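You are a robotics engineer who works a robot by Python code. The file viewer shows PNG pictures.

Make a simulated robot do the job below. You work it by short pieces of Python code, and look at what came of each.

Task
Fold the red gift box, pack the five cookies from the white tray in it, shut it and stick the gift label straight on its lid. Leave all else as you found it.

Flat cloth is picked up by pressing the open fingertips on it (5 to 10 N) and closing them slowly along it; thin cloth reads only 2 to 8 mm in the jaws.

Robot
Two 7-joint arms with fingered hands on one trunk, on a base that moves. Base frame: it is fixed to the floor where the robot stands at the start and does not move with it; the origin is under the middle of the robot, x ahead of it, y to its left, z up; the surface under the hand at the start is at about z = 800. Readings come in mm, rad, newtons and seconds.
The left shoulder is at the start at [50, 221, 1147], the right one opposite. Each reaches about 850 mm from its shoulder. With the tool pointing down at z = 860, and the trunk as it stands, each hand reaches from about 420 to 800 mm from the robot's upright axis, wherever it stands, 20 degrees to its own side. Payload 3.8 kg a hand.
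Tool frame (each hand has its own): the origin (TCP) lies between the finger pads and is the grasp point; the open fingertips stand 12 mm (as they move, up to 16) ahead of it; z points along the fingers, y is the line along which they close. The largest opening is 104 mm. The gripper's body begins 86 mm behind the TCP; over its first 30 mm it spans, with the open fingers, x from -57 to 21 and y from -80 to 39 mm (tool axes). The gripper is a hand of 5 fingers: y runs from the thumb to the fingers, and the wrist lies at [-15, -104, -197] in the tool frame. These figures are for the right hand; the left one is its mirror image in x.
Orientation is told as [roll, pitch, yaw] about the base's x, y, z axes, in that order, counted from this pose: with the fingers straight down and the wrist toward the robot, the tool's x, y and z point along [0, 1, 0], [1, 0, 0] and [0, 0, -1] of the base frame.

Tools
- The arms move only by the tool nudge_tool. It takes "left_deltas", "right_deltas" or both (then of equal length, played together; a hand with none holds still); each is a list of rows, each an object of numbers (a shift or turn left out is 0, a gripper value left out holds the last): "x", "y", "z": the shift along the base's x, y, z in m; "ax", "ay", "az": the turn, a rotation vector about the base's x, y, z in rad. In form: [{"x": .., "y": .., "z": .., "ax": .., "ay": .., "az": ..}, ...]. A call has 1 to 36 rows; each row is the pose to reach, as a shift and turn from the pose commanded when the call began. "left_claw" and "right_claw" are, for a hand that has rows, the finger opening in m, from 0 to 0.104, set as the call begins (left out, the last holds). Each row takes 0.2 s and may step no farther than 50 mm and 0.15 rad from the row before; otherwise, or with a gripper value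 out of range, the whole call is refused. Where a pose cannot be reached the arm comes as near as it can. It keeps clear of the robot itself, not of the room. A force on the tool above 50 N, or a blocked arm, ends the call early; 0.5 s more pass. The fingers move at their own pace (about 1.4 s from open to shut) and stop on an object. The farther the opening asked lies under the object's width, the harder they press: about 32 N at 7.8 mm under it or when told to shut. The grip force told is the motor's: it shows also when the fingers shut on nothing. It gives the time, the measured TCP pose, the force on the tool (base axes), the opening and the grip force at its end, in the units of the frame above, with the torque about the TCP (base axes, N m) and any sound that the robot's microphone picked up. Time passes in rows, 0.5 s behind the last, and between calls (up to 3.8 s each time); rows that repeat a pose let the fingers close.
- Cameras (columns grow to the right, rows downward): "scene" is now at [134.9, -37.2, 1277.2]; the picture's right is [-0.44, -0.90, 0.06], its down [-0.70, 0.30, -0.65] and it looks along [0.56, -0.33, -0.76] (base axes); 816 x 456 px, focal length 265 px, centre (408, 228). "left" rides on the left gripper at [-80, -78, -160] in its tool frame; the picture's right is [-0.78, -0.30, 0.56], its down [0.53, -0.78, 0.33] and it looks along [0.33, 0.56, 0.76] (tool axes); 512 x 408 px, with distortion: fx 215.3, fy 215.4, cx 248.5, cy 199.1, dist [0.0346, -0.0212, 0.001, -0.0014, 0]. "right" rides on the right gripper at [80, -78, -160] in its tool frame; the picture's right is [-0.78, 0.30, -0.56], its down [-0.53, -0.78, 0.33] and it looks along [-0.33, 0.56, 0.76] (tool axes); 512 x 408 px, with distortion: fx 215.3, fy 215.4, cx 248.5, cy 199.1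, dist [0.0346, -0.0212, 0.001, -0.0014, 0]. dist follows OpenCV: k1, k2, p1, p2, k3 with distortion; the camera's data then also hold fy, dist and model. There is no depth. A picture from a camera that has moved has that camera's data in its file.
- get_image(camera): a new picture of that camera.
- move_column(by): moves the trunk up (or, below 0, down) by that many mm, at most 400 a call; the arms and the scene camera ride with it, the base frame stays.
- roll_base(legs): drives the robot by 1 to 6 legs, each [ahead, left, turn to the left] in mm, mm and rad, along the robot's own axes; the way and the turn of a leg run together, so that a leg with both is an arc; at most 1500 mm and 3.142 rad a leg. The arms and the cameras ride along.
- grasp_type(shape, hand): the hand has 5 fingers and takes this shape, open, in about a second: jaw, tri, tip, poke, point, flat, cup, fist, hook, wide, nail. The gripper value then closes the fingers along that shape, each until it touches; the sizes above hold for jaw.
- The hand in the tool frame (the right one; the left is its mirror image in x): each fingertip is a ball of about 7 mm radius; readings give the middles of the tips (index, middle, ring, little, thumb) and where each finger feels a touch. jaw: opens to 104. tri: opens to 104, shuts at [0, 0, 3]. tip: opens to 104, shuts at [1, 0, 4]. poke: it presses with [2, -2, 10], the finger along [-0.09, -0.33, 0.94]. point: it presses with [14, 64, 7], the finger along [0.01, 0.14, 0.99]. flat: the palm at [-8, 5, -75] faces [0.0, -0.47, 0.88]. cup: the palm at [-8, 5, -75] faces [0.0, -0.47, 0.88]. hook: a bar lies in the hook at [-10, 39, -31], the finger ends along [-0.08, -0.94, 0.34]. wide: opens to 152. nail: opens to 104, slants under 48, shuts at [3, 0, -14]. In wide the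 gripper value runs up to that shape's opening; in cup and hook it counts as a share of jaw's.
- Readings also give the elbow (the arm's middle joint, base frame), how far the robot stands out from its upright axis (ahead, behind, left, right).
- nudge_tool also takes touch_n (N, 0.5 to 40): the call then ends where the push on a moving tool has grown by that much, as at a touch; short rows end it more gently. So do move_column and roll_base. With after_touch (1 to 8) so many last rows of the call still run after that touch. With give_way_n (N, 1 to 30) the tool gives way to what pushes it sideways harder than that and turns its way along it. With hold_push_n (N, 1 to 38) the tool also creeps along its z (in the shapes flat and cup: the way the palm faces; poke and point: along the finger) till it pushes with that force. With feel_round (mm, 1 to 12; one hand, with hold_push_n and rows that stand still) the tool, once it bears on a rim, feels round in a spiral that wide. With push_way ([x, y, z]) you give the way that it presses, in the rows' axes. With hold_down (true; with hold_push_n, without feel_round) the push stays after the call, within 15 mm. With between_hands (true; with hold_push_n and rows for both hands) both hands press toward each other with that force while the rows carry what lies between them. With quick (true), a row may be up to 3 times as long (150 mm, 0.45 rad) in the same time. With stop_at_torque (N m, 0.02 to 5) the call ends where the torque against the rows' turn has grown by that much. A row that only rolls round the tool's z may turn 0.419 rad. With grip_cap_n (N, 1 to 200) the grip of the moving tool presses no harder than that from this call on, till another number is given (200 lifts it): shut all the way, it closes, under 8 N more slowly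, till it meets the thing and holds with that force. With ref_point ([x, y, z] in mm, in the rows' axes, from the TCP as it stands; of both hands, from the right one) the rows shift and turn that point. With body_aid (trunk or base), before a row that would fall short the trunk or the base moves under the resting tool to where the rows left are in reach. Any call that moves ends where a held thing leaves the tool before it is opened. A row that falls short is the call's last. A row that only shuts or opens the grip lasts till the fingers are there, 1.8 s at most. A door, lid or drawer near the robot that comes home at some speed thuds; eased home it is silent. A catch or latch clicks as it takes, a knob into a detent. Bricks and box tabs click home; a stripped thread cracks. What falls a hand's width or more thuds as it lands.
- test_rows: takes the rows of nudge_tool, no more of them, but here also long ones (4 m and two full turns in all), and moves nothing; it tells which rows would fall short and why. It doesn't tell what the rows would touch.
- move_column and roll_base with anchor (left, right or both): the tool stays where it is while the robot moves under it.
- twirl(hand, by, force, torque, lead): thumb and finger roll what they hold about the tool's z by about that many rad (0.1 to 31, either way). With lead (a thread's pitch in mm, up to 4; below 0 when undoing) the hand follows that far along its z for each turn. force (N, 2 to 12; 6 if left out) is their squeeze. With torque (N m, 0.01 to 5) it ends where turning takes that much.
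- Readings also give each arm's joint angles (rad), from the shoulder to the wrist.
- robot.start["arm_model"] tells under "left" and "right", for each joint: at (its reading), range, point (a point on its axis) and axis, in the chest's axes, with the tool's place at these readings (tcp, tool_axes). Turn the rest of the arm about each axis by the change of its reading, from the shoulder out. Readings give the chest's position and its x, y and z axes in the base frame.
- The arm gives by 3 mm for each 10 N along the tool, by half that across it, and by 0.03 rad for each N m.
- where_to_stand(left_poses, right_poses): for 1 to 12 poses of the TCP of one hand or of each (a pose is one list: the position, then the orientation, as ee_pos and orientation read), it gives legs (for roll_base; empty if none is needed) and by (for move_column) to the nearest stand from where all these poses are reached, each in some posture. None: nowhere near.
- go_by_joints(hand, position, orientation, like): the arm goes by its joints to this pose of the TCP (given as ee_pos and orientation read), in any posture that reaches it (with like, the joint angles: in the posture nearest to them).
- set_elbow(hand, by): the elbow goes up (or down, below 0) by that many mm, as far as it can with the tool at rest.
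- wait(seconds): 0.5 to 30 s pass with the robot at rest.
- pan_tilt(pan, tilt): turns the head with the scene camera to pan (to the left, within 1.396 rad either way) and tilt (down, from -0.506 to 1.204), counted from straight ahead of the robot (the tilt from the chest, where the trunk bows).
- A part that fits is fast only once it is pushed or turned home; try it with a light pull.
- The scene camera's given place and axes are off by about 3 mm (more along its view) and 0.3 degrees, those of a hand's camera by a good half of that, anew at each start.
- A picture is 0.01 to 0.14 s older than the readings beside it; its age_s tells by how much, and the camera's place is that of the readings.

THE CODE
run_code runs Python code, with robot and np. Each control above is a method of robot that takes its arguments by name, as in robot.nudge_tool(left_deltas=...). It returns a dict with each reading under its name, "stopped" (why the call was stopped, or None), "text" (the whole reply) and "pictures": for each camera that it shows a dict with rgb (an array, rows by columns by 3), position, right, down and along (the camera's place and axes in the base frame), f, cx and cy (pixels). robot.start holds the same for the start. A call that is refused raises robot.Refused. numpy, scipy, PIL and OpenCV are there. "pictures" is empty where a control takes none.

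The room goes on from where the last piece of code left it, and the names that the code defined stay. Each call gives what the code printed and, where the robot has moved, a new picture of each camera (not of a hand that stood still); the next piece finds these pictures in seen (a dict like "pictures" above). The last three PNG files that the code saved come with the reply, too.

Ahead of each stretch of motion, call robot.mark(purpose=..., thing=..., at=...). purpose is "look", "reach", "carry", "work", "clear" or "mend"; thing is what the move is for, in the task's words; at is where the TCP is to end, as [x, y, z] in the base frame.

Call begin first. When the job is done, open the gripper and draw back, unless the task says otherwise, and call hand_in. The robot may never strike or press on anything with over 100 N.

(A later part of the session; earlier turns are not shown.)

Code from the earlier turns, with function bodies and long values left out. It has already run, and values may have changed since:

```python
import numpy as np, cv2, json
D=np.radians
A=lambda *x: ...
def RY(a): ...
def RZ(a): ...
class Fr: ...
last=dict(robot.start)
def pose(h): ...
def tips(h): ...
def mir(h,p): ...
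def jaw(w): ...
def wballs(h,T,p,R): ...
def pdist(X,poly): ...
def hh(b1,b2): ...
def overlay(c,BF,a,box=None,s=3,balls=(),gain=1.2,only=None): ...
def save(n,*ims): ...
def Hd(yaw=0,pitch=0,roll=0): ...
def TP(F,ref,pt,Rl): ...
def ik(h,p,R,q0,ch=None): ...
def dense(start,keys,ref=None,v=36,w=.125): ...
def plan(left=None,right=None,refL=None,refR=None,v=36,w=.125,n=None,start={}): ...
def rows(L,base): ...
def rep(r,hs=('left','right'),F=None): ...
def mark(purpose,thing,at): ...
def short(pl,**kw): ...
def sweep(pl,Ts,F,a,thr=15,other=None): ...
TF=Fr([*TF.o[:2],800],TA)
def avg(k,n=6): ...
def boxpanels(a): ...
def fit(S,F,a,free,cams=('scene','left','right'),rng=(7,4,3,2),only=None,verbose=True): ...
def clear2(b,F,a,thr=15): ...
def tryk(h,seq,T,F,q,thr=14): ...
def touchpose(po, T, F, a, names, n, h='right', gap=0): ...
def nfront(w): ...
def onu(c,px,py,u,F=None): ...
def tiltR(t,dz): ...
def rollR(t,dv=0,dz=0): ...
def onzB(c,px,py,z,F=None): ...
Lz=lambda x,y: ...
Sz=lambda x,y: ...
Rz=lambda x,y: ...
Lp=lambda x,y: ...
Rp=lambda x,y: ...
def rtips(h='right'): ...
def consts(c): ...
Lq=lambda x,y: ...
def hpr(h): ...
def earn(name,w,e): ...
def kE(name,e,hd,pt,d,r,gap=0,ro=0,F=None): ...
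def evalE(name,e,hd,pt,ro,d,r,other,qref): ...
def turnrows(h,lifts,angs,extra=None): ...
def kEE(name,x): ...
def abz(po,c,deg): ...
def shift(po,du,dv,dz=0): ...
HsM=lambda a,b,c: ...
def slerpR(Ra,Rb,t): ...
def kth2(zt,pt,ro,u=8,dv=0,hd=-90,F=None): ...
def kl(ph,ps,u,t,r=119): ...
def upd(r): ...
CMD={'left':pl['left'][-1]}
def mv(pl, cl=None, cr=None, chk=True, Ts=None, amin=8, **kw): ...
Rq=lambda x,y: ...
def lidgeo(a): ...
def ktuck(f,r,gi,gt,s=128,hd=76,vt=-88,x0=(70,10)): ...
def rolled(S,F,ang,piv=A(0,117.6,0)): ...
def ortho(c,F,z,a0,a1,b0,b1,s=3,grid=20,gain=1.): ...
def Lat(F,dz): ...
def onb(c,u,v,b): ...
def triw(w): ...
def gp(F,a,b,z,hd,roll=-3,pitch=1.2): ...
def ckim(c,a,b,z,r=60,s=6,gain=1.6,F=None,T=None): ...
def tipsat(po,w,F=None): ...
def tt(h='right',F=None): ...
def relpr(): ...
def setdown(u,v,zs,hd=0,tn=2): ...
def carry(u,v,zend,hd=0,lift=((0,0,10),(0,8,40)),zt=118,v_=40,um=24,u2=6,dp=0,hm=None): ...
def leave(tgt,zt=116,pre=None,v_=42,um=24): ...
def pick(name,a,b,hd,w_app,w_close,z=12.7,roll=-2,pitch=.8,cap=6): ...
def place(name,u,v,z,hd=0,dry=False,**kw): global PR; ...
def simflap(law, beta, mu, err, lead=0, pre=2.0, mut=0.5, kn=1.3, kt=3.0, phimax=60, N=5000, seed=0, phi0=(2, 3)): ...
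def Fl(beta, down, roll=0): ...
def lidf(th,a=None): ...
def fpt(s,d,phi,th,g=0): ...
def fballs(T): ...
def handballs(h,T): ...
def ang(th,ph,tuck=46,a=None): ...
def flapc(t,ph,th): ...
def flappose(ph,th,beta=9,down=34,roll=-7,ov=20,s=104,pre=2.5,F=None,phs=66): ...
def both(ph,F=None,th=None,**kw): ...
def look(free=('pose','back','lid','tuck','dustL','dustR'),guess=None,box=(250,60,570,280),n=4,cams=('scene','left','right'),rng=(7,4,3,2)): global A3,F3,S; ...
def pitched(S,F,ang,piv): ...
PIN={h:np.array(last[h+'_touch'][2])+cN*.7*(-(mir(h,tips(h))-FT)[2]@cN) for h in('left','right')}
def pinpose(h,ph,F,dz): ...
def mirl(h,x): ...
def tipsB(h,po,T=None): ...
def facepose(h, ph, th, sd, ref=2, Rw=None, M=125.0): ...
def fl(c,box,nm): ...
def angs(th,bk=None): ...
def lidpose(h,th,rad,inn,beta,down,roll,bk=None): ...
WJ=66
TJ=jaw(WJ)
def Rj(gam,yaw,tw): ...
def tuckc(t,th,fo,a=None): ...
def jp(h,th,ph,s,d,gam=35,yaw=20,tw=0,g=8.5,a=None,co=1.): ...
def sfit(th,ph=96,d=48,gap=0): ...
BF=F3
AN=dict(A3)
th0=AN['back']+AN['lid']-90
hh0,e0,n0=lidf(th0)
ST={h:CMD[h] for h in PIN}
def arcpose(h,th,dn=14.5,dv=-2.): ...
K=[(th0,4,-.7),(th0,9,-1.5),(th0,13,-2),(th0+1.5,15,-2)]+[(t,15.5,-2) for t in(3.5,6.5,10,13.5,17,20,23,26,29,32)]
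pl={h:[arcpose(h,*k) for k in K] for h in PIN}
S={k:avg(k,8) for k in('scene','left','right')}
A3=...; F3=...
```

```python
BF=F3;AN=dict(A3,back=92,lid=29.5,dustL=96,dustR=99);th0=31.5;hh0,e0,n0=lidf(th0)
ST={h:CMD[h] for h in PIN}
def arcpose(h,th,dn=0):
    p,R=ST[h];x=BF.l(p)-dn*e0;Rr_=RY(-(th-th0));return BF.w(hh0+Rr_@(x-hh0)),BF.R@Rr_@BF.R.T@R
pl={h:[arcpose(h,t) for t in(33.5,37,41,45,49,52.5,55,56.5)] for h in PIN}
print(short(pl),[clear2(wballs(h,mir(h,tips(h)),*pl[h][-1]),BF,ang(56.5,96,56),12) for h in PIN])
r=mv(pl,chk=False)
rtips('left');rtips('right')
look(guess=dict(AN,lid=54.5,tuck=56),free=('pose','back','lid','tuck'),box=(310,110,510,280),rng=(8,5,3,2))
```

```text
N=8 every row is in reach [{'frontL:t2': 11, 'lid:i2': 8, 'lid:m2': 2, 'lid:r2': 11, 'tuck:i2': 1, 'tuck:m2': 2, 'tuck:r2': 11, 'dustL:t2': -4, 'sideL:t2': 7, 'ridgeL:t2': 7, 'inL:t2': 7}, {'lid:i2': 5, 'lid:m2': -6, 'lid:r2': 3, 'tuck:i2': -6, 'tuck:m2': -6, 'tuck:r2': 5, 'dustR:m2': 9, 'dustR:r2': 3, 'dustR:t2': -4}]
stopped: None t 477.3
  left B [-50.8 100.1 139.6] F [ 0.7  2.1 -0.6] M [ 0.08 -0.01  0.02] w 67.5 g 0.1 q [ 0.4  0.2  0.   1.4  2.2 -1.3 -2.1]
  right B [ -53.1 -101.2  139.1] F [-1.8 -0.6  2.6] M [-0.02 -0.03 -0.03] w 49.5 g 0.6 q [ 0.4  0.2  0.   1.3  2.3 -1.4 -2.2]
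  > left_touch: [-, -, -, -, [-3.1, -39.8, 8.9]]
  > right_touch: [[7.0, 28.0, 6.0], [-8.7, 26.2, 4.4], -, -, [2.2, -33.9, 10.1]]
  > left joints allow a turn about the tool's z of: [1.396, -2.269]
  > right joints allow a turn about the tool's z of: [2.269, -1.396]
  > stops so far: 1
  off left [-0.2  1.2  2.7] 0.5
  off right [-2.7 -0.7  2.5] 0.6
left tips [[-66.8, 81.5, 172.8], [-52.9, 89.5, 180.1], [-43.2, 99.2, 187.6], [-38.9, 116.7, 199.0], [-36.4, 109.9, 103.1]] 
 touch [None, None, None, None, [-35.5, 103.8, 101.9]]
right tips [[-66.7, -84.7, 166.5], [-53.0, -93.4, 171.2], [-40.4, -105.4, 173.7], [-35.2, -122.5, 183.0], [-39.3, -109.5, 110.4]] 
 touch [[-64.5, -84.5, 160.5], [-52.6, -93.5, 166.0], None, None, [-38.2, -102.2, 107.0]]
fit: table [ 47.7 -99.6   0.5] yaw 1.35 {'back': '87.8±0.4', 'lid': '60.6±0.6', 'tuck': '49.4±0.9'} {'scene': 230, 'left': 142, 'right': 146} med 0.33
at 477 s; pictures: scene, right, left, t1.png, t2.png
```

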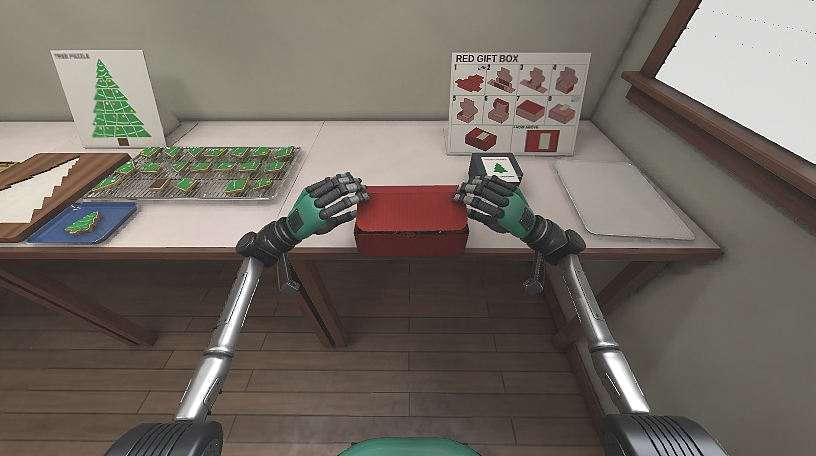

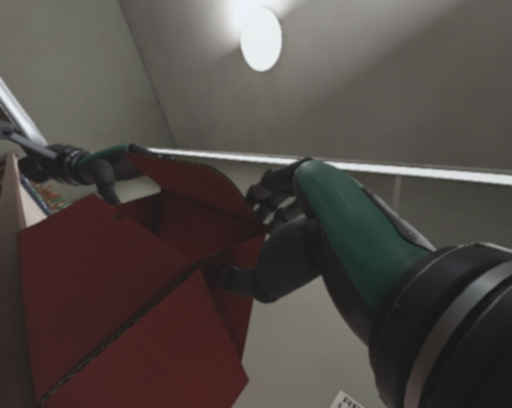

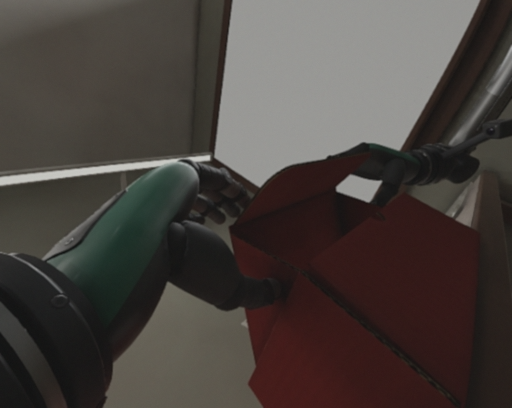

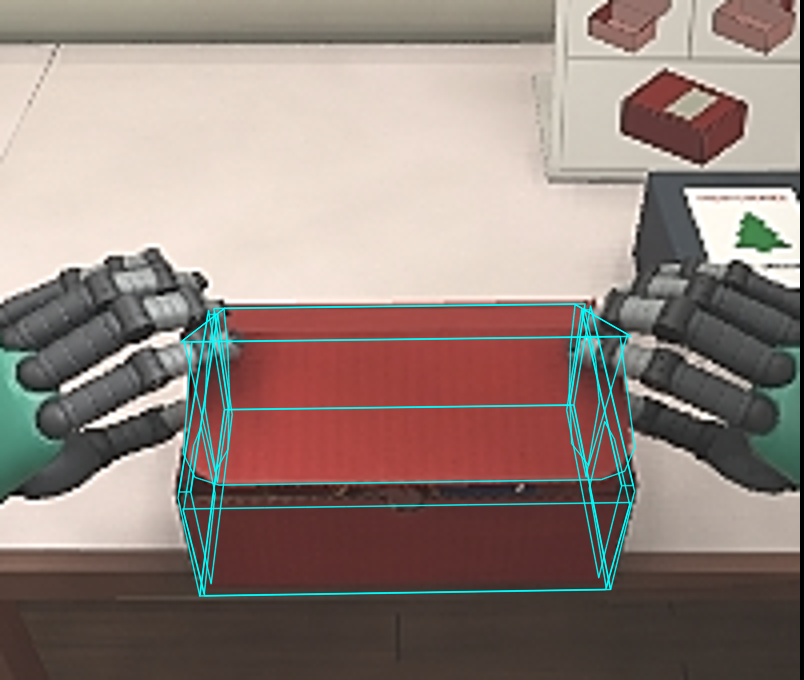

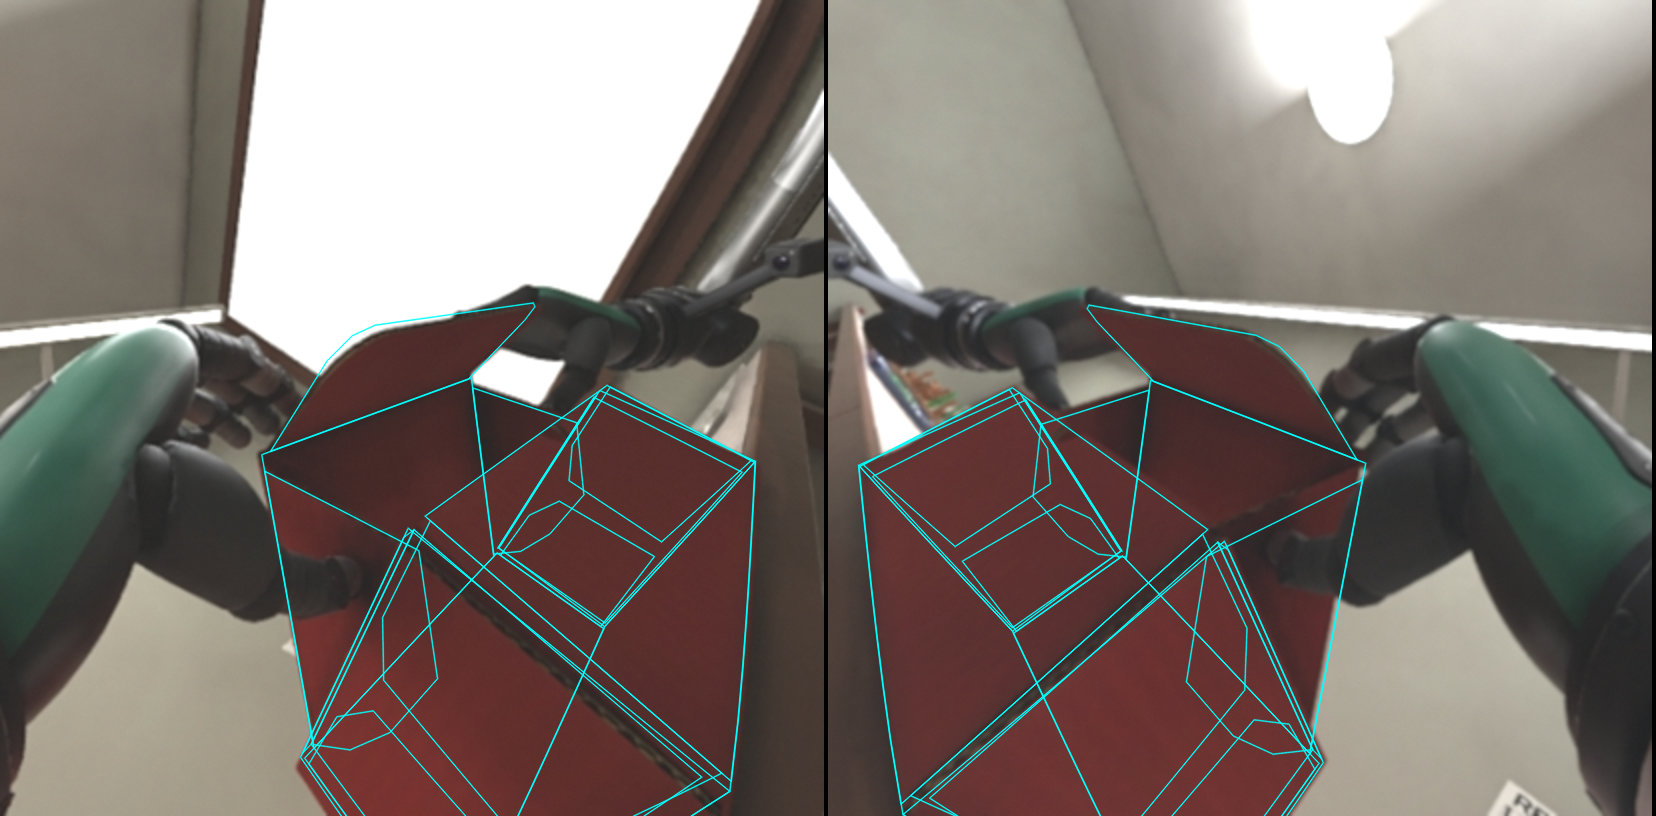

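```python
BF=Fr(TF.w(A(49.5,-99,.5)),TF.deg+1.1);AN.update(back=90,lid=58,tuck=48,front=86,dustL=90,dustR=90)
def AA(th,tk=46,bk=89): return dict(AN,back=bk,lid=th+90-bk,tuck=tk,dustL=90,dustR=90)
def backpose(w,hd,pt,ro,v,z,gap,a):
    T=jaw(w);po=TP(BF,mir('left',T[0]),A(110,v,z),Hd(hd,pt,ro));return touchpose(po,T,BF,a,['back'],A(1,0,0),h='left',gap=gap)
for w,hd,pt,ro in[(66,-86,10,8),(66,-86,25,10),(20,-60,10,5),(20,-70,20,10),(40,-80,25,14)]:
    po=backpose(w,hd,pt,ro,10,62,0,AA(50));q=np.array(last['left_joint angles']);print(w,hd,pt,ro,BF.l(po[0]).round())
    for t in np.linspace(0,1,8): q=ik('left',CMD['left'][0]*(1-t)+po[0]*t,slerpR(CMD['left'][1],po[1],t),q)[0]
    tryk('left',[('  ',po,AA(46))],jaw(w),BF,q,14)
WT=47;TT=jaw(WT)
def Rt(el,tau,yaw=0):
    y=A(np.cos(D(el)),0,np.sin(D(el)));z=np.cos(D(tau))*A(y[2],0,-y[0])+np.sin(D(tau))*A(0,1,0);return RZ(yaw)@np.c_[np.cross(y,z),y,z]
def tkpt(th,fo,x,g,v,a=None):
    h,e,n=lidf(th,a or AA(th));p=h+151*e+x*(e*np.cos(D(fo))-n*np.sin(D(fo)))+g*(n*np.cos(D(fo))+e*np.sin(D(fo)));p[1]=v;return p
for el,tau,yaw in[(29,0,35),(29,25,15),(29,40,0),(33,25,20)]:
    print(el,tau,yaw);q=np.array(last['right_joint angles']);po0=TP(BF,TT[4],tkpt(52,46,68,8.5,-10),Rt(el,tau,yaw))
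    for t in np.linspace(0,1,8): q=ik('right',CMD['right'][0]*(1-t)+po0[0]*t,slerpR(CMD['right'][1],po0[1],t),q)[0]
    tryk('right',[('  %d'%fo,TP(BF,TT[4],tkpt(th,fo,x,8.5,-10),Rt(el+th-52,tau,yaw)),AA(th,fo)) for th,fo,x in((52,46,68),(52,80,55),(52,103,46),(67,103,46))],TT,BF,q,12)
```

```text
66 -86 10 8 [97. 50. 59.]
   [ 1.4 -0.  -0.4  0.3  1.1 -1.3 -1.6] e 4 0.01 mg 0.29 wr 628 elb [-210.  110.  280.] {'back:i1': 9, 'back:i2': 1, 'back:t1': 9, 'back:t2': 0, 'backL:t1': 14, 'backL:t2': 8, 'lid:i1': 7, 'lid:i2': 1, 'lid:t1': 7, 'lid:t2': 0, 'dustL:t1': 7, 'dustL:t2': 3, 'sideL:t1': 12, 'sideL:t2': 10, 'ridgeL:t1': 11, 'ridgeL:t2': 8, 'inL:t1': 11, 'inL:t2': 8}
66 -86 25 10 [105.  48.  49.]
   [ 1.3 -0.   0.2  0.3  0.9 -1.3 -1.8] e 15 0.04 mg 0.29 wr 644 elb [-210.  120.  260.] {'back:i1': 10, 'back:i2': 6, 'back:t1': 0, 'back:t2': 4, 'backL:t1': 1, 'backL:t2': 4, 'lid:i1': 9, 'lid:i2': 6, 'lid:t1': 0, 'lid:t2': 5, 'dustL:t1': 2, 'dustL:t2': 7, 'sideL:t1': 2, 'sideL:t2': 6, 'ridgeL:t1': 5, 'ridgeL:t2': 10, 'inL:t1': 5, 'inL:t2': 10}
20 -60 10 5 [109.  28.  63.]
   [ 1.2  0.1 -0.7  0.8  1.1 -1.  -0.8] e 0 0.0 mg 0.53 wr 595 elb [-230.  140.  230.] {'back:t1': 10, 'back:t2': 0, 'lid:t1': 5, 'lid:t2': 0, 'lid:cam': -6, 'tuck:cam': -6}
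20 -70 20 10 [111.  28.  61.]
   [ 1.1  0.1 -0.5  0.7  1.4 -1.  -1.3] e 0 0.0 mg 0.53 wr 601 elb [-230.  150.  220.] {'back:t1': 0, 'back:t2': 0, 'lid:t1': 0, 'lid:t2': 0, 'lid:cam': -6, 'tuck:cam': 1, 'dustL:cam': -13}
40 -80 25 14 [112.  37.  56.]
   [ 1.3  0.  -0.4  0.3  1.5 -1.2 -1.8] e 1 0.0 mg 0.29 wr 623 elb [-210.  130.  260.] {'back:i1': 14, 'back:i2': 12, 'back:t1': 0, 'back:t2': 2, 'backL:t1': 10, 'backL:t2': 12, 'lid:i1': 14, 'lid:i2': 12, 'lid:t1': 0, 'lid:t2': 2, 'dustL:t1': 5, 'dustL:t2': 8, 'sideL:t1': 12, 'ridgeL:t1': 10, 'ridgeL:t2': 13, 'inL:t1': 10, 'inL:t2': 13}
29 0 35
  46 [ 0.5  0.2 -0.4  2.2  0.4 -1.3  0. ] e 0 0.0 mg 0.29 wr 330 elb [-370. -360.   90.] {'tuck:t2': -1}
  80 [ 0.4  0.2 -0.4  2.1  0.4 -1.1  0. ] e 0 0.0 mg 0.39 wr 355 elb [-380. -360.   90.] {'lid:i2': -3, 'lid:m2': -7, 'lid:r2': 1, 'tuck:i2': -6, 'tuck:m2': -3, 'tuck:r2': 5, 'tuck:t2': 0}
  103 [ 0.5  0.2 -0.4  2.   0.4 -1.1 -0. ] e 0 0.0 mg 0.47 wr 375 elb [-370. -360.   90.] {'lid:i2': -7, 'lid:m2': -1, 'lid:r2': 7, 'tuck:i2': 4, 'tuck:t2': 0}
  103 [ 0.2  0.3 -0.4  2.1  0.5 -0.6 -0.1] e 0 0.0 mg 0.44 wr 367 elb [-440. -390.   70.] {'front:t2': 9, 'lid:i2': -3, 'lid:m2': 1, 'lid:r2': 7, 'tuck:i2': 7, 'tuck:t2': -1}
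29 25 15
  46 [ 0.4  0.2 -0.3  2.2  0.5 -1.2  0.3] e 0 0.0 mg 0.29 wr 331 elb [-400. -360.   80.] {'tuck:t2': -1}
  80 [ 0.4  0.2 -0.3  2.1  0.5 -1.   0.2] e 0 0.0 mg 0.4 wr 358 elb [-400. -360.   80.] {'lid:i2': -6, 'lid:m2': -6, 'lid:r2': -4, 'lid:l2': 2, 'tuck:i2': -5, 'tuck:m2': 3, 'tuck:r2': 10, 'tuck:l2': 11, 'tuck:t2': 0}
  103 [ 0.4  0.2 -0.3  2.   0.5 -1.   0.2] e 0 0.0 mg 0.48 wr 379 elb [-390. -360.   80.] {'lid:i2': 0, 'lid:m2': 0, 'lid:r2': 2, 'lid:l2': 8, 'tuck:t2': 0}
  103 [ 0.2  0.3 -0.4  2.   0.6 -0.5  0. ] e 0 0.0 mg 0.48 wr 377 elb [-450. -390.   70.] {'front:t2': 9, 'lid:i2': 1, 'lid:m2': 0, 'lid:r2': 1, 'lid:l2': 6, 'tuck:t2': -1}
29 40 0
  46 [ 0.2  0.1 -0.2  2.3  0.4 -1.   0.4] e 0 0.0 mg 0.26 wr 321 elb [-440. -330.   70.] {'lid:r2': 8, 'lid:l2': 10, 'tuck:r2': 8, 'tuck:l2': 10, 'tuck:t2': -1}
  80 [ 0.2  0.1 -0.2  2.1  0.5 -0.9  0.4] e 0 0.0 mg 0.37 wr 351 elb [-440. -340.   70.] {'lid:i2': -3, 'lid:m2': -7, 'lid:r2': -8, 'lid:l1': 11, 'lid:l2': -8, 'tuck:i2': -2, 'tuck:m2': 3, 'tuck:r2': 8, 'tuck:l1': 11, 'tuck:l2': 6, 'tuck:t2': 0}
  103 [ 0.3  0.1 -0.2  2.1  0.5 -0.9  0.3] e 0 0.0 mg 0.45 wr 371 elb [-420. -340.   70.] {'lid:i2': 3, 'lid:m2': -1, 'lid:r2': -3, 'lid:l2': -3, 'lid:palm': 10, 'tuck:palm': 10, 'tuck:t2': 0}
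  103 [ 0.1  0.2 -0.3  2.   0.6 -0.4  0.1] e 0 0.0 mg 0.49 wr 380 elb [-470. -380.   70.] {'front:t2': 9, 'lid:i2': 3, 'lid:m2': -1, 'lid:r2': -3, 'lid:l2': -3, 'lid:palm': 10, 'tuck:palm': 10, 'tuck:t2': -1}
33 25 20
  46 [ 0.4  0.2 -0.3  2.2  0.6 -1.   0.2] e 0 0.0 mg 0.31 wr 335 elb [-400. -380.   80.] {'tuck:t2': -1}
  80 [ 0.4  0.3 -0.3  2.1  0.7 -0.9  0.1] e 0 0.0 mg 0.42 wr 363 elb [-400. -380.   80.] {'lid:i2': -4, 'lid:m2': -5, 'lid:r2': -1, 'lid:l2': 5, 'tuck:i2': -4, 'tuck:m2': 0, 'tuck:r2': 9, 'tuck:l2': 11, 'tuck:t2': 0}
  103 [ 0.4  0.3 -0.3  2.   0.7 -0.9  0.1] e 0 0.0 mg 0.5 wr 384 elb [-390. -380.   90.] {'lid:i2': 1, 'lid:m2': 1, 'lid:r2': 5, 'lid:l2': 11, 'tuck:i2': 10, 'tuck:t2': 0}
  103 [ 0.2  0.4 -0.4  2.   0.9 -0.4 -0.2] e 0 0.0 mg 0.52 wr 388 elb [-440. -410.   80.] {'front:t2': 9, 'lid:i2': 2, 'lid:m2': 2, 'lid:r2': 4, 'lid:l2': 9, 'tuck:i2': 11, 'tuck:t2': -1}
at 477 s; pictures: none, as the robot has not moved
```

```python
def seedq(h,po,n=8):
    q=np.array(last[h+'_joint angles'])
    for t in np.linspace(0,1,n): q=ik(h,CMD[h][0]*(1-t)+po[0]*t,slerpR(CMD[h][1],po[1],t),q)[0]
    return q
def backpose(w,hd,pt,ro,v,z,gap,a):
    T=jaw(w);po=TP(BF,mir('left',T[0]),A(125,v,z),Hd(hd,pt,ro));return touchpose(po,T,BF,a,['back'],A(1,0,0),h='left',gap=gap)
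for w,hd,pt,ro,v,z in[(66,-90,0,20,20,70),(66,-92,4,20,20,70),(50,-92,6,20,20,70),(50,-92,0,24,25,72),(66,-94,0,24,15,72)]:
    po=backpose(w,hd,pt,ro,v,z,0,AA(50));print(w,hd,pt,ro,BF.l(po[0]).round(),[BF.l(po[0]+po[1]@mir('left',t)).round().tolist() for t in jaw(w)[[0,4]]])
    tryk('left',[('  ',po,AA(46))],jaw(w),BF,seedq('left',po),18)
def tuckpose(th,fo,x,gapf,v=30,tau=28,yaw=14,g=8.5,a=None):
    a=a or AA(th,fo)
    for el in np.arange(85,5,-.5):
        po=TP(BF,TT[4],tkpt(th,fo,x,g,v,a),Rt(el,tau,yaw));b=wballs('right',TT,*po);b=b[b[:,4]<12];X=BF.l(b[:,:3]);Pn=boxpanels(a)
        if min((pdist(X,Pn[k])-b[:,3]-1.5).min() for k in('lid','tuck'))<=gapf: break
    return po,el
for th,fo,x,gf in((52,46,68,22),(52,60,64,14),(52,75,58,9),(52,90,52,7),(52,98,48,4),(52,103,46,0),(67,103,46,0)):
    po,el=tuckpose(th,fo,x,gf);print(el,end=' ');tryk('right',[('  %d'%fo,po,AA(th,fo))],TT,BF,seedq('right',po),12)
```

```text
66 -90 0 20 [99. 60. 75.] [[94.0, 20.0, 70.0], [99.0, 101.0, 73.0]]
   [ 1.2  0.2 -0.7  0.8  1.2 -1.2 -1.4] e 0 0.0 mg 0.58 wr 593 elb [-220.  160.  240.] {'back:i1': 12, 'back:i2': 0, 'back:m2': 17, 'back:t2': 6, 'backL:t2': 11, 'lid:i1': 6, 'lid:i2': 0, 'lid:m2': 17, 'lid:t1': 17, 'lid:t2': 6, 'lid:cam': 12, 'tuck:cam': 17, 'dustL:t1': 17, 'dustL:t2': 7, 'dustL:cam': 15, 'sideL:t2': 12, 'ridgeL:t2': 12, 'inL:t2': 12}
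66 -92 4 20 [101.  60.  73.] [[94.0, 20.0, 70.0], [104.0, 101.0, 68.0]]
   [ 1.2  0.2 -0.7  0.7  1.3 -1.2 -1.5] e 0 0.0 mg 0.56 wr 602 elb [-220.  150.  250.] {'back:i1': 13, 'back:i2': 0, 'back:m2': 17, 'back:t2': 8, 'backL:t2': 12, 'lid:i1': 6, 'lid:i2': 0, 'lid:m2': 17, 'lid:t1': 17, 'lid:t2': 8, 'dustL:t1': 17, 'dustL:t2': 9, 'sideL:t2': 12, 'ridgeL:t2': 13, 'inL:t2': 13}
50 -92 6 20 [101.  52.  72.] [[94.0, 20.0, 70.0], [104.0, 84.0, 67.0]]
   [ 1.2  0.1 -0.6  0.7  1.3 -1.2 -1.6] e 0 0.0 mg 0.54 wr 605 elb [-220.  150.  250.] {'back:i1': 12, 'back:i2': 0, 'back:m2': 17, 'back:t2': 8, 'lid:i1': 6, 'lid:i2': 0, 'lid:m2': 17, 'lid:t1': 15, 'lid:t2': 8, 'dustL:t1': 16, 'dustL:t2': 13, 'ridgeL:t2': 18, 'inL:t2': 18}
50 -92 0 24 [100.  57.  78.] [[95.0, 25.0, 72.0], [102.0, 90.0, 75.0]]
   [ 1.2  0.2 -0.7  0.9  1.2 -1.2 -1.4] e 0 0.0 mg 0.6 wr 586 elb [-230.  160.  230.] {'back:i1': 12, 'back:i2': 0, 'back:m2': 17, 'back:t2': 8, 'lid:i1': 5, 'lid:i2': 0, 'lid:palm': 17, 'lid:m2': 17, 'lid:t1': 17, 'lid:t2': 8, 'lid:cam': 12, 'tuck:cam': 17, 'dustL:t1': 18, 'dustL:t2': 13, 'dustL:cam': 15}
66 -94 0 24 [102.  55.  78.] [[95.0, 15.0, 72.0], [106.0, 95.0, 75.0]]
   [ 1.2  0.2 -0.7  0.8  1.2 -1.2 -1.5] e 0 0.0 mg 0.58 wr 591 elb [-230.  160.  240.] {'back:i1': 13, 'back:i2': 0, 'back:m2': 17, 'back:t2': 11, 'lid:i1': 5, 'lid:i2': 0, 'lid:palm': 18, 'lid:m2': 17, 'lid:t2': 11, 'lid:cam': 14, 'dustL:t2': 14, 'dustL:cam': 16}
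38.0   46 [ 0.2  0.  -0.3  2.2  0.4 -1.   0.1] e 0 0.0 mg 0.3 wr 332 elb [-430. -310.   70.] {'tuck:t2': -1}
45.5   60 [ 0.1 -0.  -0.3  2.2  0.5 -0.8 -0.1] e 0 0.0 mg 0.33 wr 340 elb [-460. -310.   60.] {'tuck:t2': -1}
55.0   75 [ 0.1  0.  -0.3  2.1  0.8 -0.5 -0.4] e 0 0.0 mg 0.4 wr 359 elb [-480. -310.   60.] {'lid:r2': 9, 'tuck:r2': 9, 'tuck:t2': 0}
61.0   90 [ 0.1  0.1 -0.3  2.   1.  -0.3 -0.7] e 0 0.0 mg 0.48 wr 380 elb [-470. -330.   60.] {'lid:m2': 7, 'lid:r2': 7, 'lid:l2': 9, 'tuck:m2': 7, 'tuck:r2': 7, 'tuck:l2': 9, 'tuck:t2': -1}
50.5   98 [ 0.2  0.  -0.3  2.   0.7 -0.6 -0.3] e 0 0.0 mg 0.4 wr 377 elb [-450. -310.   60.] {'lid:i2': 4, 'lid:m2': 5, 'lid:r2': 8, 'lid:l2': 11, 'tuck:i2': 4, 'tuck:m2': 7, 'tuck:t2': -1}
29.5   103 [ 0.4  0.1 -0.3  2.   0.4 -1.   0.2] e 0 0.0 mg 0.46 wr 389 elb [-390. -330.   80.] {'lid:i2': 1, 'lid:m2': 0, 'lid:r2': 2, 'lid:l2': 7, 'tuck:t2': -1}
44.5   103 [ 0.1  0.  -0.3  2.   0.6 -0.6 -0.2] e 0 0.0 mg 0.41 wr 389 elb [-460. -310.   60.] {'front:t2': 9, 'lid:i2': 2, 'lid:m2': 0, 'lid:r2': 1, 'lid:l2': 5, 'tuck:t2': -1}
at 477 s; pictures: none, as the robot has not moved
```

```python
WT=70;TT=jaw(WT)
def fgap(po,a):
    b=wballs('right',TT,*po);b=b[b[:,4]<12];X=BF.l(b[:,:3]);Pn=boxpanels(a);return min((pdist(X,Pn[k])-b[:,3]-1.5).min() for k in('lid','tuck'))
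def tp(th,fo,x,el,v=30,g=8.5,a=None): return TP(BF,TT[4],tkpt(th,fo,x,g,v,a),Rt(el,26,14))
for th in(48,52,56):
    print(th,[(fo,[round(fgap(tp(th,fo,x,el),AA(th,fo))) for el in(10,15,20,25,30)]) for fo,x in((46,68),(65,62),(80,56),(92,51),(103,46))])
RH=tp(50,46,68,28,g=26)
LB=backpose(66,-90,3,20,20,70,14,AA(50))
hh0,e0,n0=lidf(58,AA(58));ST={h:CMD[h] for h in PIN}
def rel(h,dth,dv,dz=0):
    p,R=ST[h];Rr_=RY(dth);return BF.w(hh0+Rr_@(BF.l(p)-hh0)+mirl(h,A(0,-dv,dz))),BF.R@Rr_@BF.R.T@R
kR=[rel('right',8,8,2),rel('right',13,30,16)];kR+=[(BF.w(A(-62,-125,215)),slerpR(kR[-1][1],RH[1],.35)),(BF.w(A(-70,-45,238)),slerpR(kR[-1][1],RH[1],.75)),RH]
kL=[rel('left',8,8,2),rel('left',13,34,12)];kL+=[(BF.w(A(30,172,168)),slerpR(kL[-1][1],LB[1],.35)),(BF.w(A(112,135,140)),slerpR(kL[-1][1],LB[1],.7)),(BF.w(BF.l(LB[0])+A(10,14,26)),slerpR(kL[-1][1],LB[1],.95)),LB]
pl=plan(left=kL,right=kR,start=CMD,v=24,w=.11);print(short(pl))
for i in range(len(pl['left'])):
    a=AA(56 if i<1 else 52 if i<2 else 47)
    print(i,BF.l(pl['left'][i][0]).round(),clear2(wballs('left',jaw(66),*pl['left'][i]),BF,a,10),'|',BF.l(pl['right'][i][0]).round(),clear2(wballs('right',TT,*pl['right'][i]),BF,a,10),hh(wballs('left',jaw(66),*pl['left'][i]),wballs('right',TT,*pl['right'][i]))[0])
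```

```text
48 [(46, [11, 16, 22, 27, 32]), (65, [2, 7, 11, 15, 18]), (80, [1, 5, 10, 13, 17]), (92, [3, 8, 12, 16, 19]), (103, [8, 12, 17, 20, 24])]
52 [(46, [7, 12, 17, 23, 28]), (65, [-2, 3, 7, 12, 15]), (80, [-3, 2, 6, 11, 14]), (92, [-1, 4, 9, 13, 17]), (103, [4, 9, 13, 18, 21])]
56 [(46, [3, 8, 13, 18, 24]), (65, [-7, -1, 4, 8, 12]), (80, [-8, -2, 3, 7, 11]), (92, [-5, 0, 5, 10, 14]), (103, [-1, 5, 10, 14, 18])]
N=16 every row is in reach
0 [-46. 101. 143.] {'lid:i2': 9, 'lid:m2': 7, 'tuck:i2': 3, 'tuck:m2': 7, 'dustL:t2': -6} | [ -46. -102.  142.] {'lid:i2': 10, 'lid:m2': 8, 'tuck:i2': 4, 'tuck:m2': 8, 'dustR:t2': -4, 'sideR:t2': 10, 'ridgeR:t2': 10, 'inR:t2': 10} 152
1 [-40. 109. 158.] {'tuck:i2': 10, 'dustL:t2': 2} | [ -41. -109.  157.] {'dustR:t2': 3} 168
2 [-36. 130. 175.] {} | [ -35. -127.  175.] {} 206
3 [-25. 142. 176.] {} | [ -36. -130.  187.] {} 219
4 [ -9. 154. 174.] {} | [ -44. -130.  197.] {} 230
5 [  9. 164. 172.] {} | [ -54. -129.  206.] {} 241
6 [ 28. 171. 168.] {} | [ -61. -126.  213.] {} 250
7 [ 49. 172. 164.] {} | [ -63. -119.  220.] {} 251
8 [ 75. 165. 158.] {} | [ -65. -103.  227.] {'tuck:t2': 5} 237
9 [ 99. 152. 149.] {} | [-67. -82. 233.] {'tuck:t2': 6} 217
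10 [112. 136. 140.] {} | [-69. -60. 237.] {} 196
11 [117. 116. 130.] {} | [-70. -39. 238.] {} 165
12 [122.  93. 116.] {} | [-71. -18. 236.] {} 139
13 [125.  75. 101.] {} | [-71.   5. 232.] {} 124
14 [120.  64.  82.] {} | [-71.  28. 225.] {} 96
15 [115.  60.  73.] {} | [-71.  38. 221.] {'tuck:t2': 8} 82
at 477 s; pictures: scene
```

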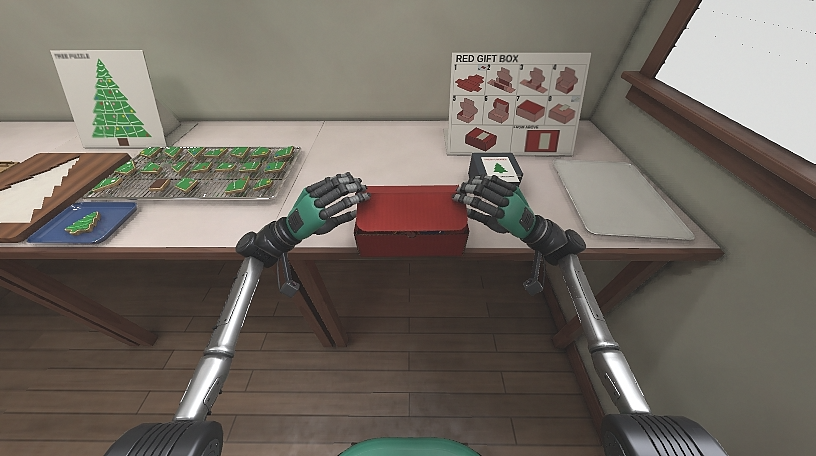

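```python
import inspect
from PIL import Image
for cam in ['scene','left','right']:
    r=robot.get_image(camera=cam)
    p=r['pictures'][cam]
    im=Image.fromarray(p['rgb'])
    im=im.resize((im.width*2,im.height*2),Image.LANCZOS)
    im.save(f'now_{cam}.png')
print(r['text'][:3000])
```

```text
taken
at 477 s; pictures: now_scene.png, now_left.png, now_right.png
```

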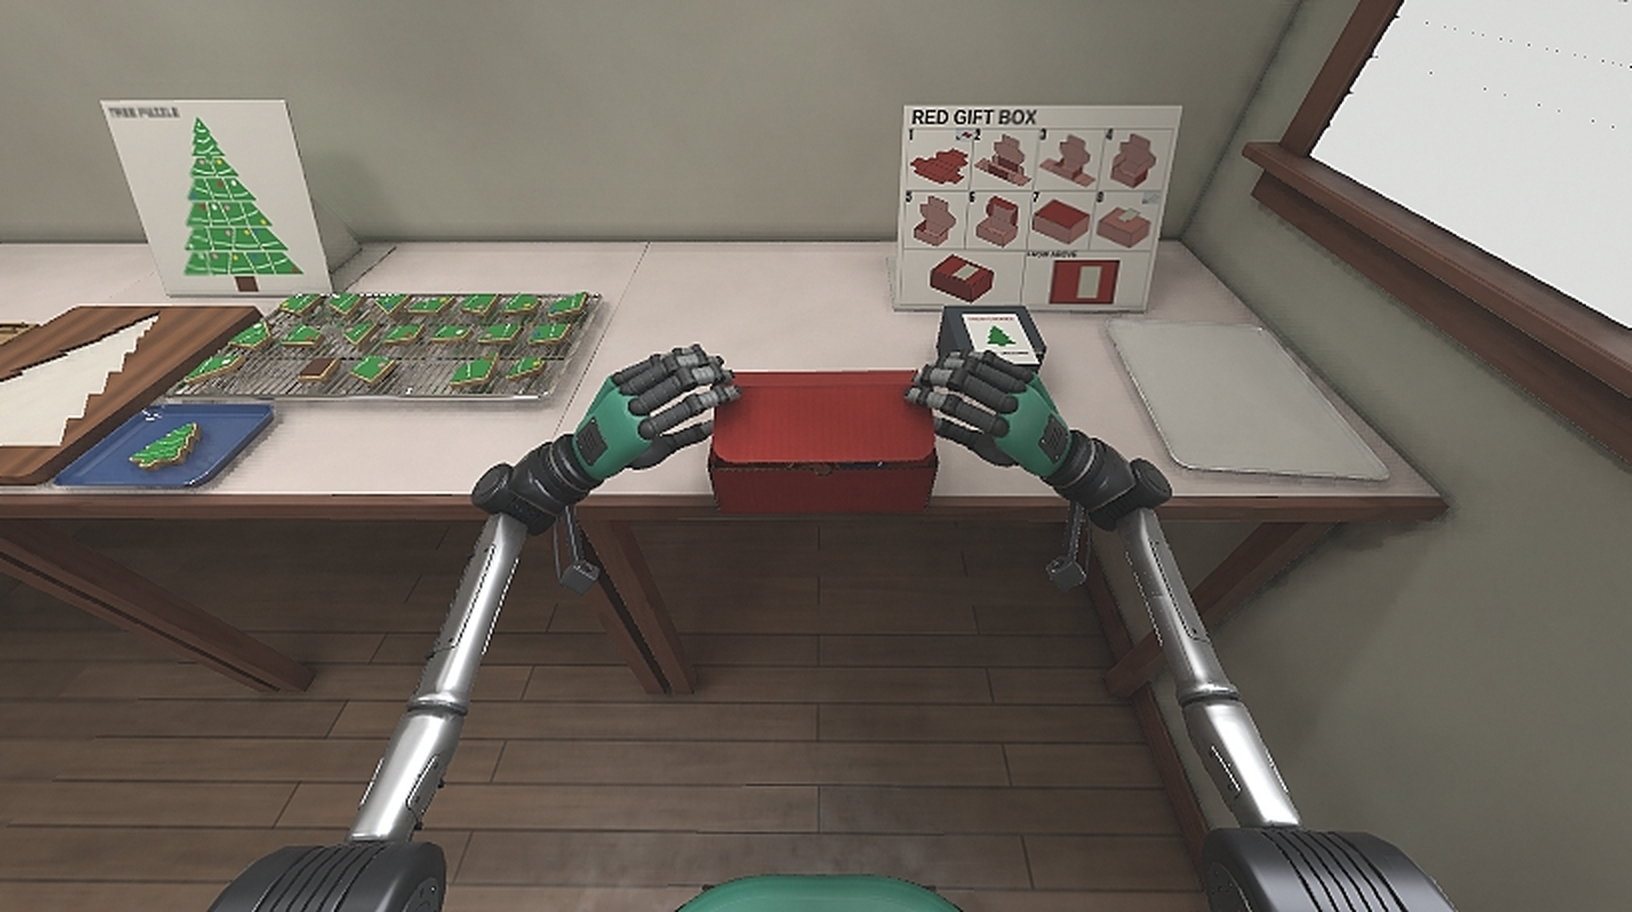

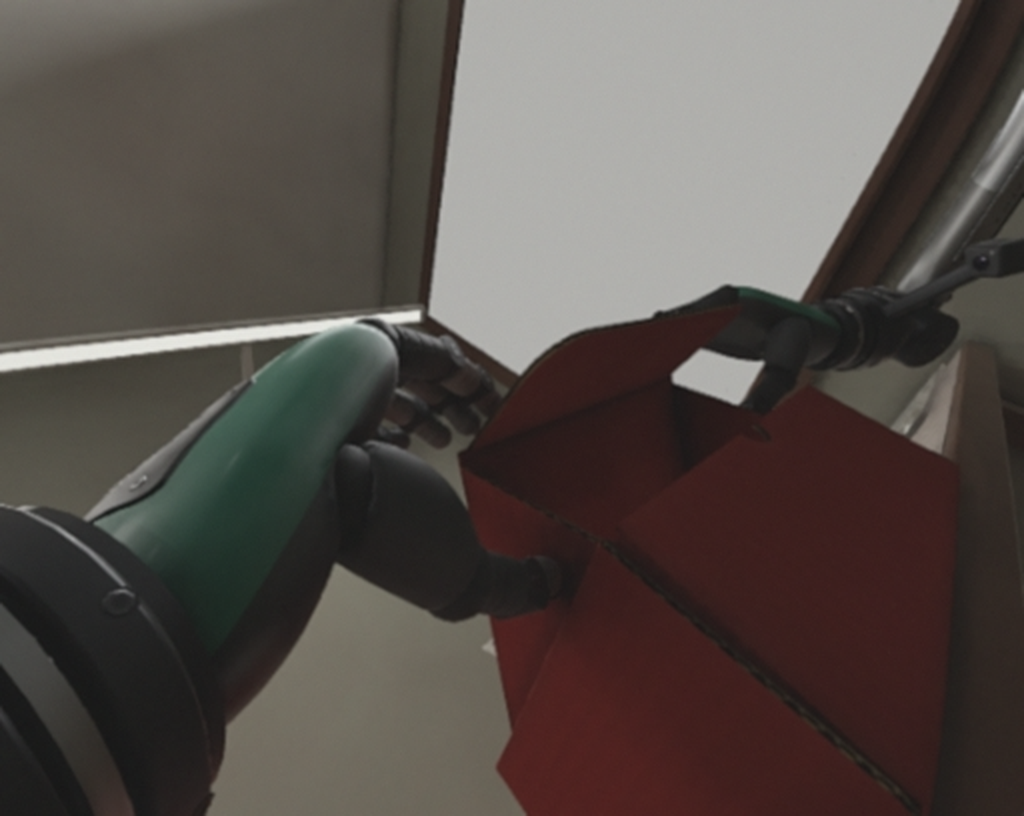

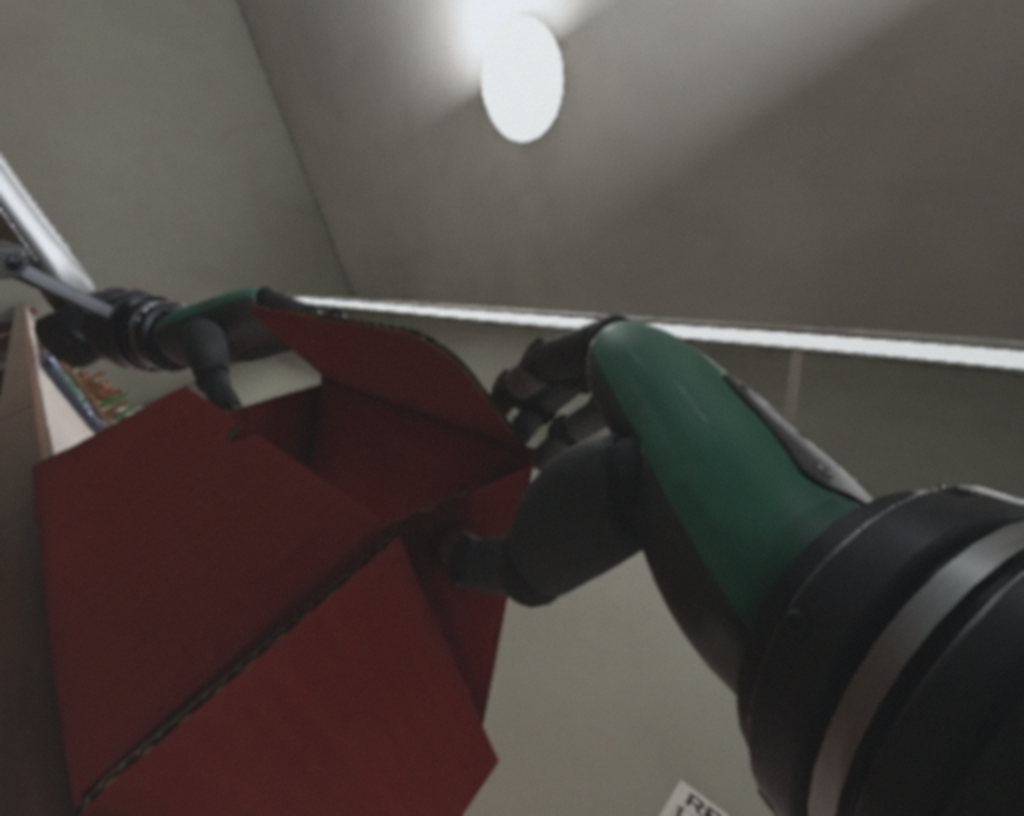

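```python
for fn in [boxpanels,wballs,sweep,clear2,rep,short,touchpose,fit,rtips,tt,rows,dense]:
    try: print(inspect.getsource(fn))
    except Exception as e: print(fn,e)
print(AN,BF.o,BF.deg,WT,TT)
for h in pl:
    print(h)
    for i,(p,R) in enumerate(pl[h]):
        T=mir(h,TT)
        print(i,BF.l(p+(R@T.T).T).round(0).tolist())
```

```text
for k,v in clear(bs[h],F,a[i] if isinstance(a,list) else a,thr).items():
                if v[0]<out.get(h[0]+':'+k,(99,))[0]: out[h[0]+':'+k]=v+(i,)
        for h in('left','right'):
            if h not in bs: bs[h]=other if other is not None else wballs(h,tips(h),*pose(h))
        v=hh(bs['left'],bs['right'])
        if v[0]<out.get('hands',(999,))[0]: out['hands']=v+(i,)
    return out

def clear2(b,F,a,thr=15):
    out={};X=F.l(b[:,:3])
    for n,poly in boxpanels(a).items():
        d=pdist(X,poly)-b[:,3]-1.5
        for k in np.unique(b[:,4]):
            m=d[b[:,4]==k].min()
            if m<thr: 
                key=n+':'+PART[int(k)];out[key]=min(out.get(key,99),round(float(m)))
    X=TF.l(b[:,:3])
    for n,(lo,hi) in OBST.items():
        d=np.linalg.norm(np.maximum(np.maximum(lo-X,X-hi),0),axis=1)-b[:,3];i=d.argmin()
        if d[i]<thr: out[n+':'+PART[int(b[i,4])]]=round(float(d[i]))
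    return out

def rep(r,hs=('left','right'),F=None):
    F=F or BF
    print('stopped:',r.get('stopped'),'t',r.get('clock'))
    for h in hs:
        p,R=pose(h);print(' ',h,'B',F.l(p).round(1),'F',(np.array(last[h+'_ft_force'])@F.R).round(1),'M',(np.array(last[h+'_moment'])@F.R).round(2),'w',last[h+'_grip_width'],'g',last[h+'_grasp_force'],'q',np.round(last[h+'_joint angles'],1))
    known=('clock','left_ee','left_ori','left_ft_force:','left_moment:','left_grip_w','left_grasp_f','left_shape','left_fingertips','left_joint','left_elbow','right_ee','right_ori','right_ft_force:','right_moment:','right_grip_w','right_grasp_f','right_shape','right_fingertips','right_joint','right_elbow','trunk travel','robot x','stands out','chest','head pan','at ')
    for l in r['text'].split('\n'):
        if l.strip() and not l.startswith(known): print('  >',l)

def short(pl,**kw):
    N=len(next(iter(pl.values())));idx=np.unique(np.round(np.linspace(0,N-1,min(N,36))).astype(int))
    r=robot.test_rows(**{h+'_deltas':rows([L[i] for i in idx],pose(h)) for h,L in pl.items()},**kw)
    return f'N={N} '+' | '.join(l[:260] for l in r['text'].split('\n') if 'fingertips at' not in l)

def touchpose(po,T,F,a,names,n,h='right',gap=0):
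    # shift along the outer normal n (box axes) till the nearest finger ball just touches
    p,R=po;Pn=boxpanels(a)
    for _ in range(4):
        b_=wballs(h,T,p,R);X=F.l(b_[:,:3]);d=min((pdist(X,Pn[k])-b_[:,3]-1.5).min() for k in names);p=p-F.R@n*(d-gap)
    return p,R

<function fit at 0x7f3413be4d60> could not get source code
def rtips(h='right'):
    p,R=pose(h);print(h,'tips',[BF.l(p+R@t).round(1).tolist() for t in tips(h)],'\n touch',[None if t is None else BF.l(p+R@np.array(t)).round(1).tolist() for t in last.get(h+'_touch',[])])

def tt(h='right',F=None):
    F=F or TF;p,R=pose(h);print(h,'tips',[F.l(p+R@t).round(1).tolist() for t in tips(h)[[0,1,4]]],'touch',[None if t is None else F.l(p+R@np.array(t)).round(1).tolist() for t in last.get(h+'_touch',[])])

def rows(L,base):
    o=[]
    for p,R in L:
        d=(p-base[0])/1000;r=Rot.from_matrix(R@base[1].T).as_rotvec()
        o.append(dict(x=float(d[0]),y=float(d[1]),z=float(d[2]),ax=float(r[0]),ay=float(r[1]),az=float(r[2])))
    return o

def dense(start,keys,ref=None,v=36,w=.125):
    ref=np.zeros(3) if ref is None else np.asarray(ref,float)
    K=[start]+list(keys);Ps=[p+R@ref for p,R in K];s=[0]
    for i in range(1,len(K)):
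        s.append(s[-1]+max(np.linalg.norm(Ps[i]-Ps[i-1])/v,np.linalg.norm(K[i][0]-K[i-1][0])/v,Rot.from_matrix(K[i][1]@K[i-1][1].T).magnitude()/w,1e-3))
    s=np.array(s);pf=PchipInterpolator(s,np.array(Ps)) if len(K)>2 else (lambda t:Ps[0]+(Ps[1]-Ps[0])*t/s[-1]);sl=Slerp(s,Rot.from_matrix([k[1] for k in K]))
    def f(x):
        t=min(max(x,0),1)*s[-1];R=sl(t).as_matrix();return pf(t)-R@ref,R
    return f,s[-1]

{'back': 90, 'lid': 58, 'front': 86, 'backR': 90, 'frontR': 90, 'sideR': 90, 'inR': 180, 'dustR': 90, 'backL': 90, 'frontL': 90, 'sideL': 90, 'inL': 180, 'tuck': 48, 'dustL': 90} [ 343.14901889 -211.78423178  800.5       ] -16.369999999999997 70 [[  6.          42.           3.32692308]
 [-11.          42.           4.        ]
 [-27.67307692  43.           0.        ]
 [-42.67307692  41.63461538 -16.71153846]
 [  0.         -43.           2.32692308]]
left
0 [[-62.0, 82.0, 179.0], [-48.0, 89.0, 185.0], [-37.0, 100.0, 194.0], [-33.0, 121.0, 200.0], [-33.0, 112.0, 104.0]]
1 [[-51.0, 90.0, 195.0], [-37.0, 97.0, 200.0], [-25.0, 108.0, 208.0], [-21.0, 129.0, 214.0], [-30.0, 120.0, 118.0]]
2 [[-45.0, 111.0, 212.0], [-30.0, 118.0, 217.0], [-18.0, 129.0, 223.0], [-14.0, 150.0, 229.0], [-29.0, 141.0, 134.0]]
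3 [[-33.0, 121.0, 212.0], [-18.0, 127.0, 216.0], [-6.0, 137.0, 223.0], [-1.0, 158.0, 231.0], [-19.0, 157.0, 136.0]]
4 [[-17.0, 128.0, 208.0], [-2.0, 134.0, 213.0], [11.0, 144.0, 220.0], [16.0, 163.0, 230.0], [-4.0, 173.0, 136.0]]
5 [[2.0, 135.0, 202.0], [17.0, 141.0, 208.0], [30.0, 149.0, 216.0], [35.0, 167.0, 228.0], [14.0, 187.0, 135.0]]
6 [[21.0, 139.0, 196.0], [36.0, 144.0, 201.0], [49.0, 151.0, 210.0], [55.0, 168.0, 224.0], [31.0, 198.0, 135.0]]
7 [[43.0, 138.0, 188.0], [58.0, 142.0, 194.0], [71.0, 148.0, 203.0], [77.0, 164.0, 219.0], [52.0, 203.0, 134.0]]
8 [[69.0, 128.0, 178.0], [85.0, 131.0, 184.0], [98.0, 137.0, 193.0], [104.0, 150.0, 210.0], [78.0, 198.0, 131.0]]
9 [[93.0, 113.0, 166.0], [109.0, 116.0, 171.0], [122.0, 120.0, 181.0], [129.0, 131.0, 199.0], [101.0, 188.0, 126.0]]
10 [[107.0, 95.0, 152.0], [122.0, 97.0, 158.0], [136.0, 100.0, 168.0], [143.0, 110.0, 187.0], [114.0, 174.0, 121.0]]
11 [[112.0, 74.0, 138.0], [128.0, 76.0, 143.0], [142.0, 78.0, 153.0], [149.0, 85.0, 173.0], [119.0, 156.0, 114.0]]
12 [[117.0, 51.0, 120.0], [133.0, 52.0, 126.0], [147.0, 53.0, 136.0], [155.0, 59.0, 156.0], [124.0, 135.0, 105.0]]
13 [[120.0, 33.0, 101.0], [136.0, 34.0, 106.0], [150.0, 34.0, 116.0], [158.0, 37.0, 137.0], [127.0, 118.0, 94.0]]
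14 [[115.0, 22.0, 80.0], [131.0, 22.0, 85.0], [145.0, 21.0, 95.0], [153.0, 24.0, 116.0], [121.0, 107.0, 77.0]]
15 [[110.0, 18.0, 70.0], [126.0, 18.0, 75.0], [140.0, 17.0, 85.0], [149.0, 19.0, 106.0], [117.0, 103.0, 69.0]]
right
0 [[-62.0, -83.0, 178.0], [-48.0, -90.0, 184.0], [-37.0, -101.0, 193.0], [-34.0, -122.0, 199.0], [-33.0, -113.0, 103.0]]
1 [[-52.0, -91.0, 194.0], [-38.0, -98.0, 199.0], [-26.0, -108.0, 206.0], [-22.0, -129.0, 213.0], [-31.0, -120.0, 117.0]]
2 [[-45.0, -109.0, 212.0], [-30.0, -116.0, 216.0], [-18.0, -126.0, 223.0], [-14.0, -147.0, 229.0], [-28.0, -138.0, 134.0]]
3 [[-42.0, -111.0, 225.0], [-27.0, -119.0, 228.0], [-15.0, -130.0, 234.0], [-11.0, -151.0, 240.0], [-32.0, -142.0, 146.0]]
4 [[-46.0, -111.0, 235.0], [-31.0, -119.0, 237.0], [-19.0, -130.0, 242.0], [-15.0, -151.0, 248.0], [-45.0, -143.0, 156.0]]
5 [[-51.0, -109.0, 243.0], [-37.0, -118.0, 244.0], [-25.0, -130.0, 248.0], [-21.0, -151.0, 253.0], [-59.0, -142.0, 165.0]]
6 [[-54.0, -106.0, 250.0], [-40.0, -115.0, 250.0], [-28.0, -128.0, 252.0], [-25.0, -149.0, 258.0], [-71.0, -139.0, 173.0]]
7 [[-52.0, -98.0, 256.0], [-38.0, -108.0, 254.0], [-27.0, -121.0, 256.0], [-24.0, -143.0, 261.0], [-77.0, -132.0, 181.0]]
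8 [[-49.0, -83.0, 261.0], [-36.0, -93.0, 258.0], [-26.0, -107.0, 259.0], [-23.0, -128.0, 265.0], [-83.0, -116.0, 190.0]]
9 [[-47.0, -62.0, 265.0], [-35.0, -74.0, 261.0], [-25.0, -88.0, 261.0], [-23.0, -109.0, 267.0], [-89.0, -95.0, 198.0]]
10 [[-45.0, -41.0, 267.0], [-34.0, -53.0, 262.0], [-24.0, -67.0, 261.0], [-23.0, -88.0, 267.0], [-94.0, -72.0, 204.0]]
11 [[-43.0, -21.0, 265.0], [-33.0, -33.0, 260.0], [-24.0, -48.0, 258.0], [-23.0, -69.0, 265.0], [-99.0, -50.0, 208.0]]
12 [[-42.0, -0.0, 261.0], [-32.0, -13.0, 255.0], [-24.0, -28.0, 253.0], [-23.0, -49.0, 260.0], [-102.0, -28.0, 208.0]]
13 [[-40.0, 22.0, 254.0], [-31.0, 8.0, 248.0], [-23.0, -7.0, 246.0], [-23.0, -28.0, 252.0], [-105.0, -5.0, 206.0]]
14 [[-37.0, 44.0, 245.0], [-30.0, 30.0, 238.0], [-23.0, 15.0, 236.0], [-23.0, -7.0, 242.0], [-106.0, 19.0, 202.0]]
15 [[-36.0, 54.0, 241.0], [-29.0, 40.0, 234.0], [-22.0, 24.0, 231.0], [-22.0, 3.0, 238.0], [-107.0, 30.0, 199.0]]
at 477 s; pictures: none, as the robot has not moved
```

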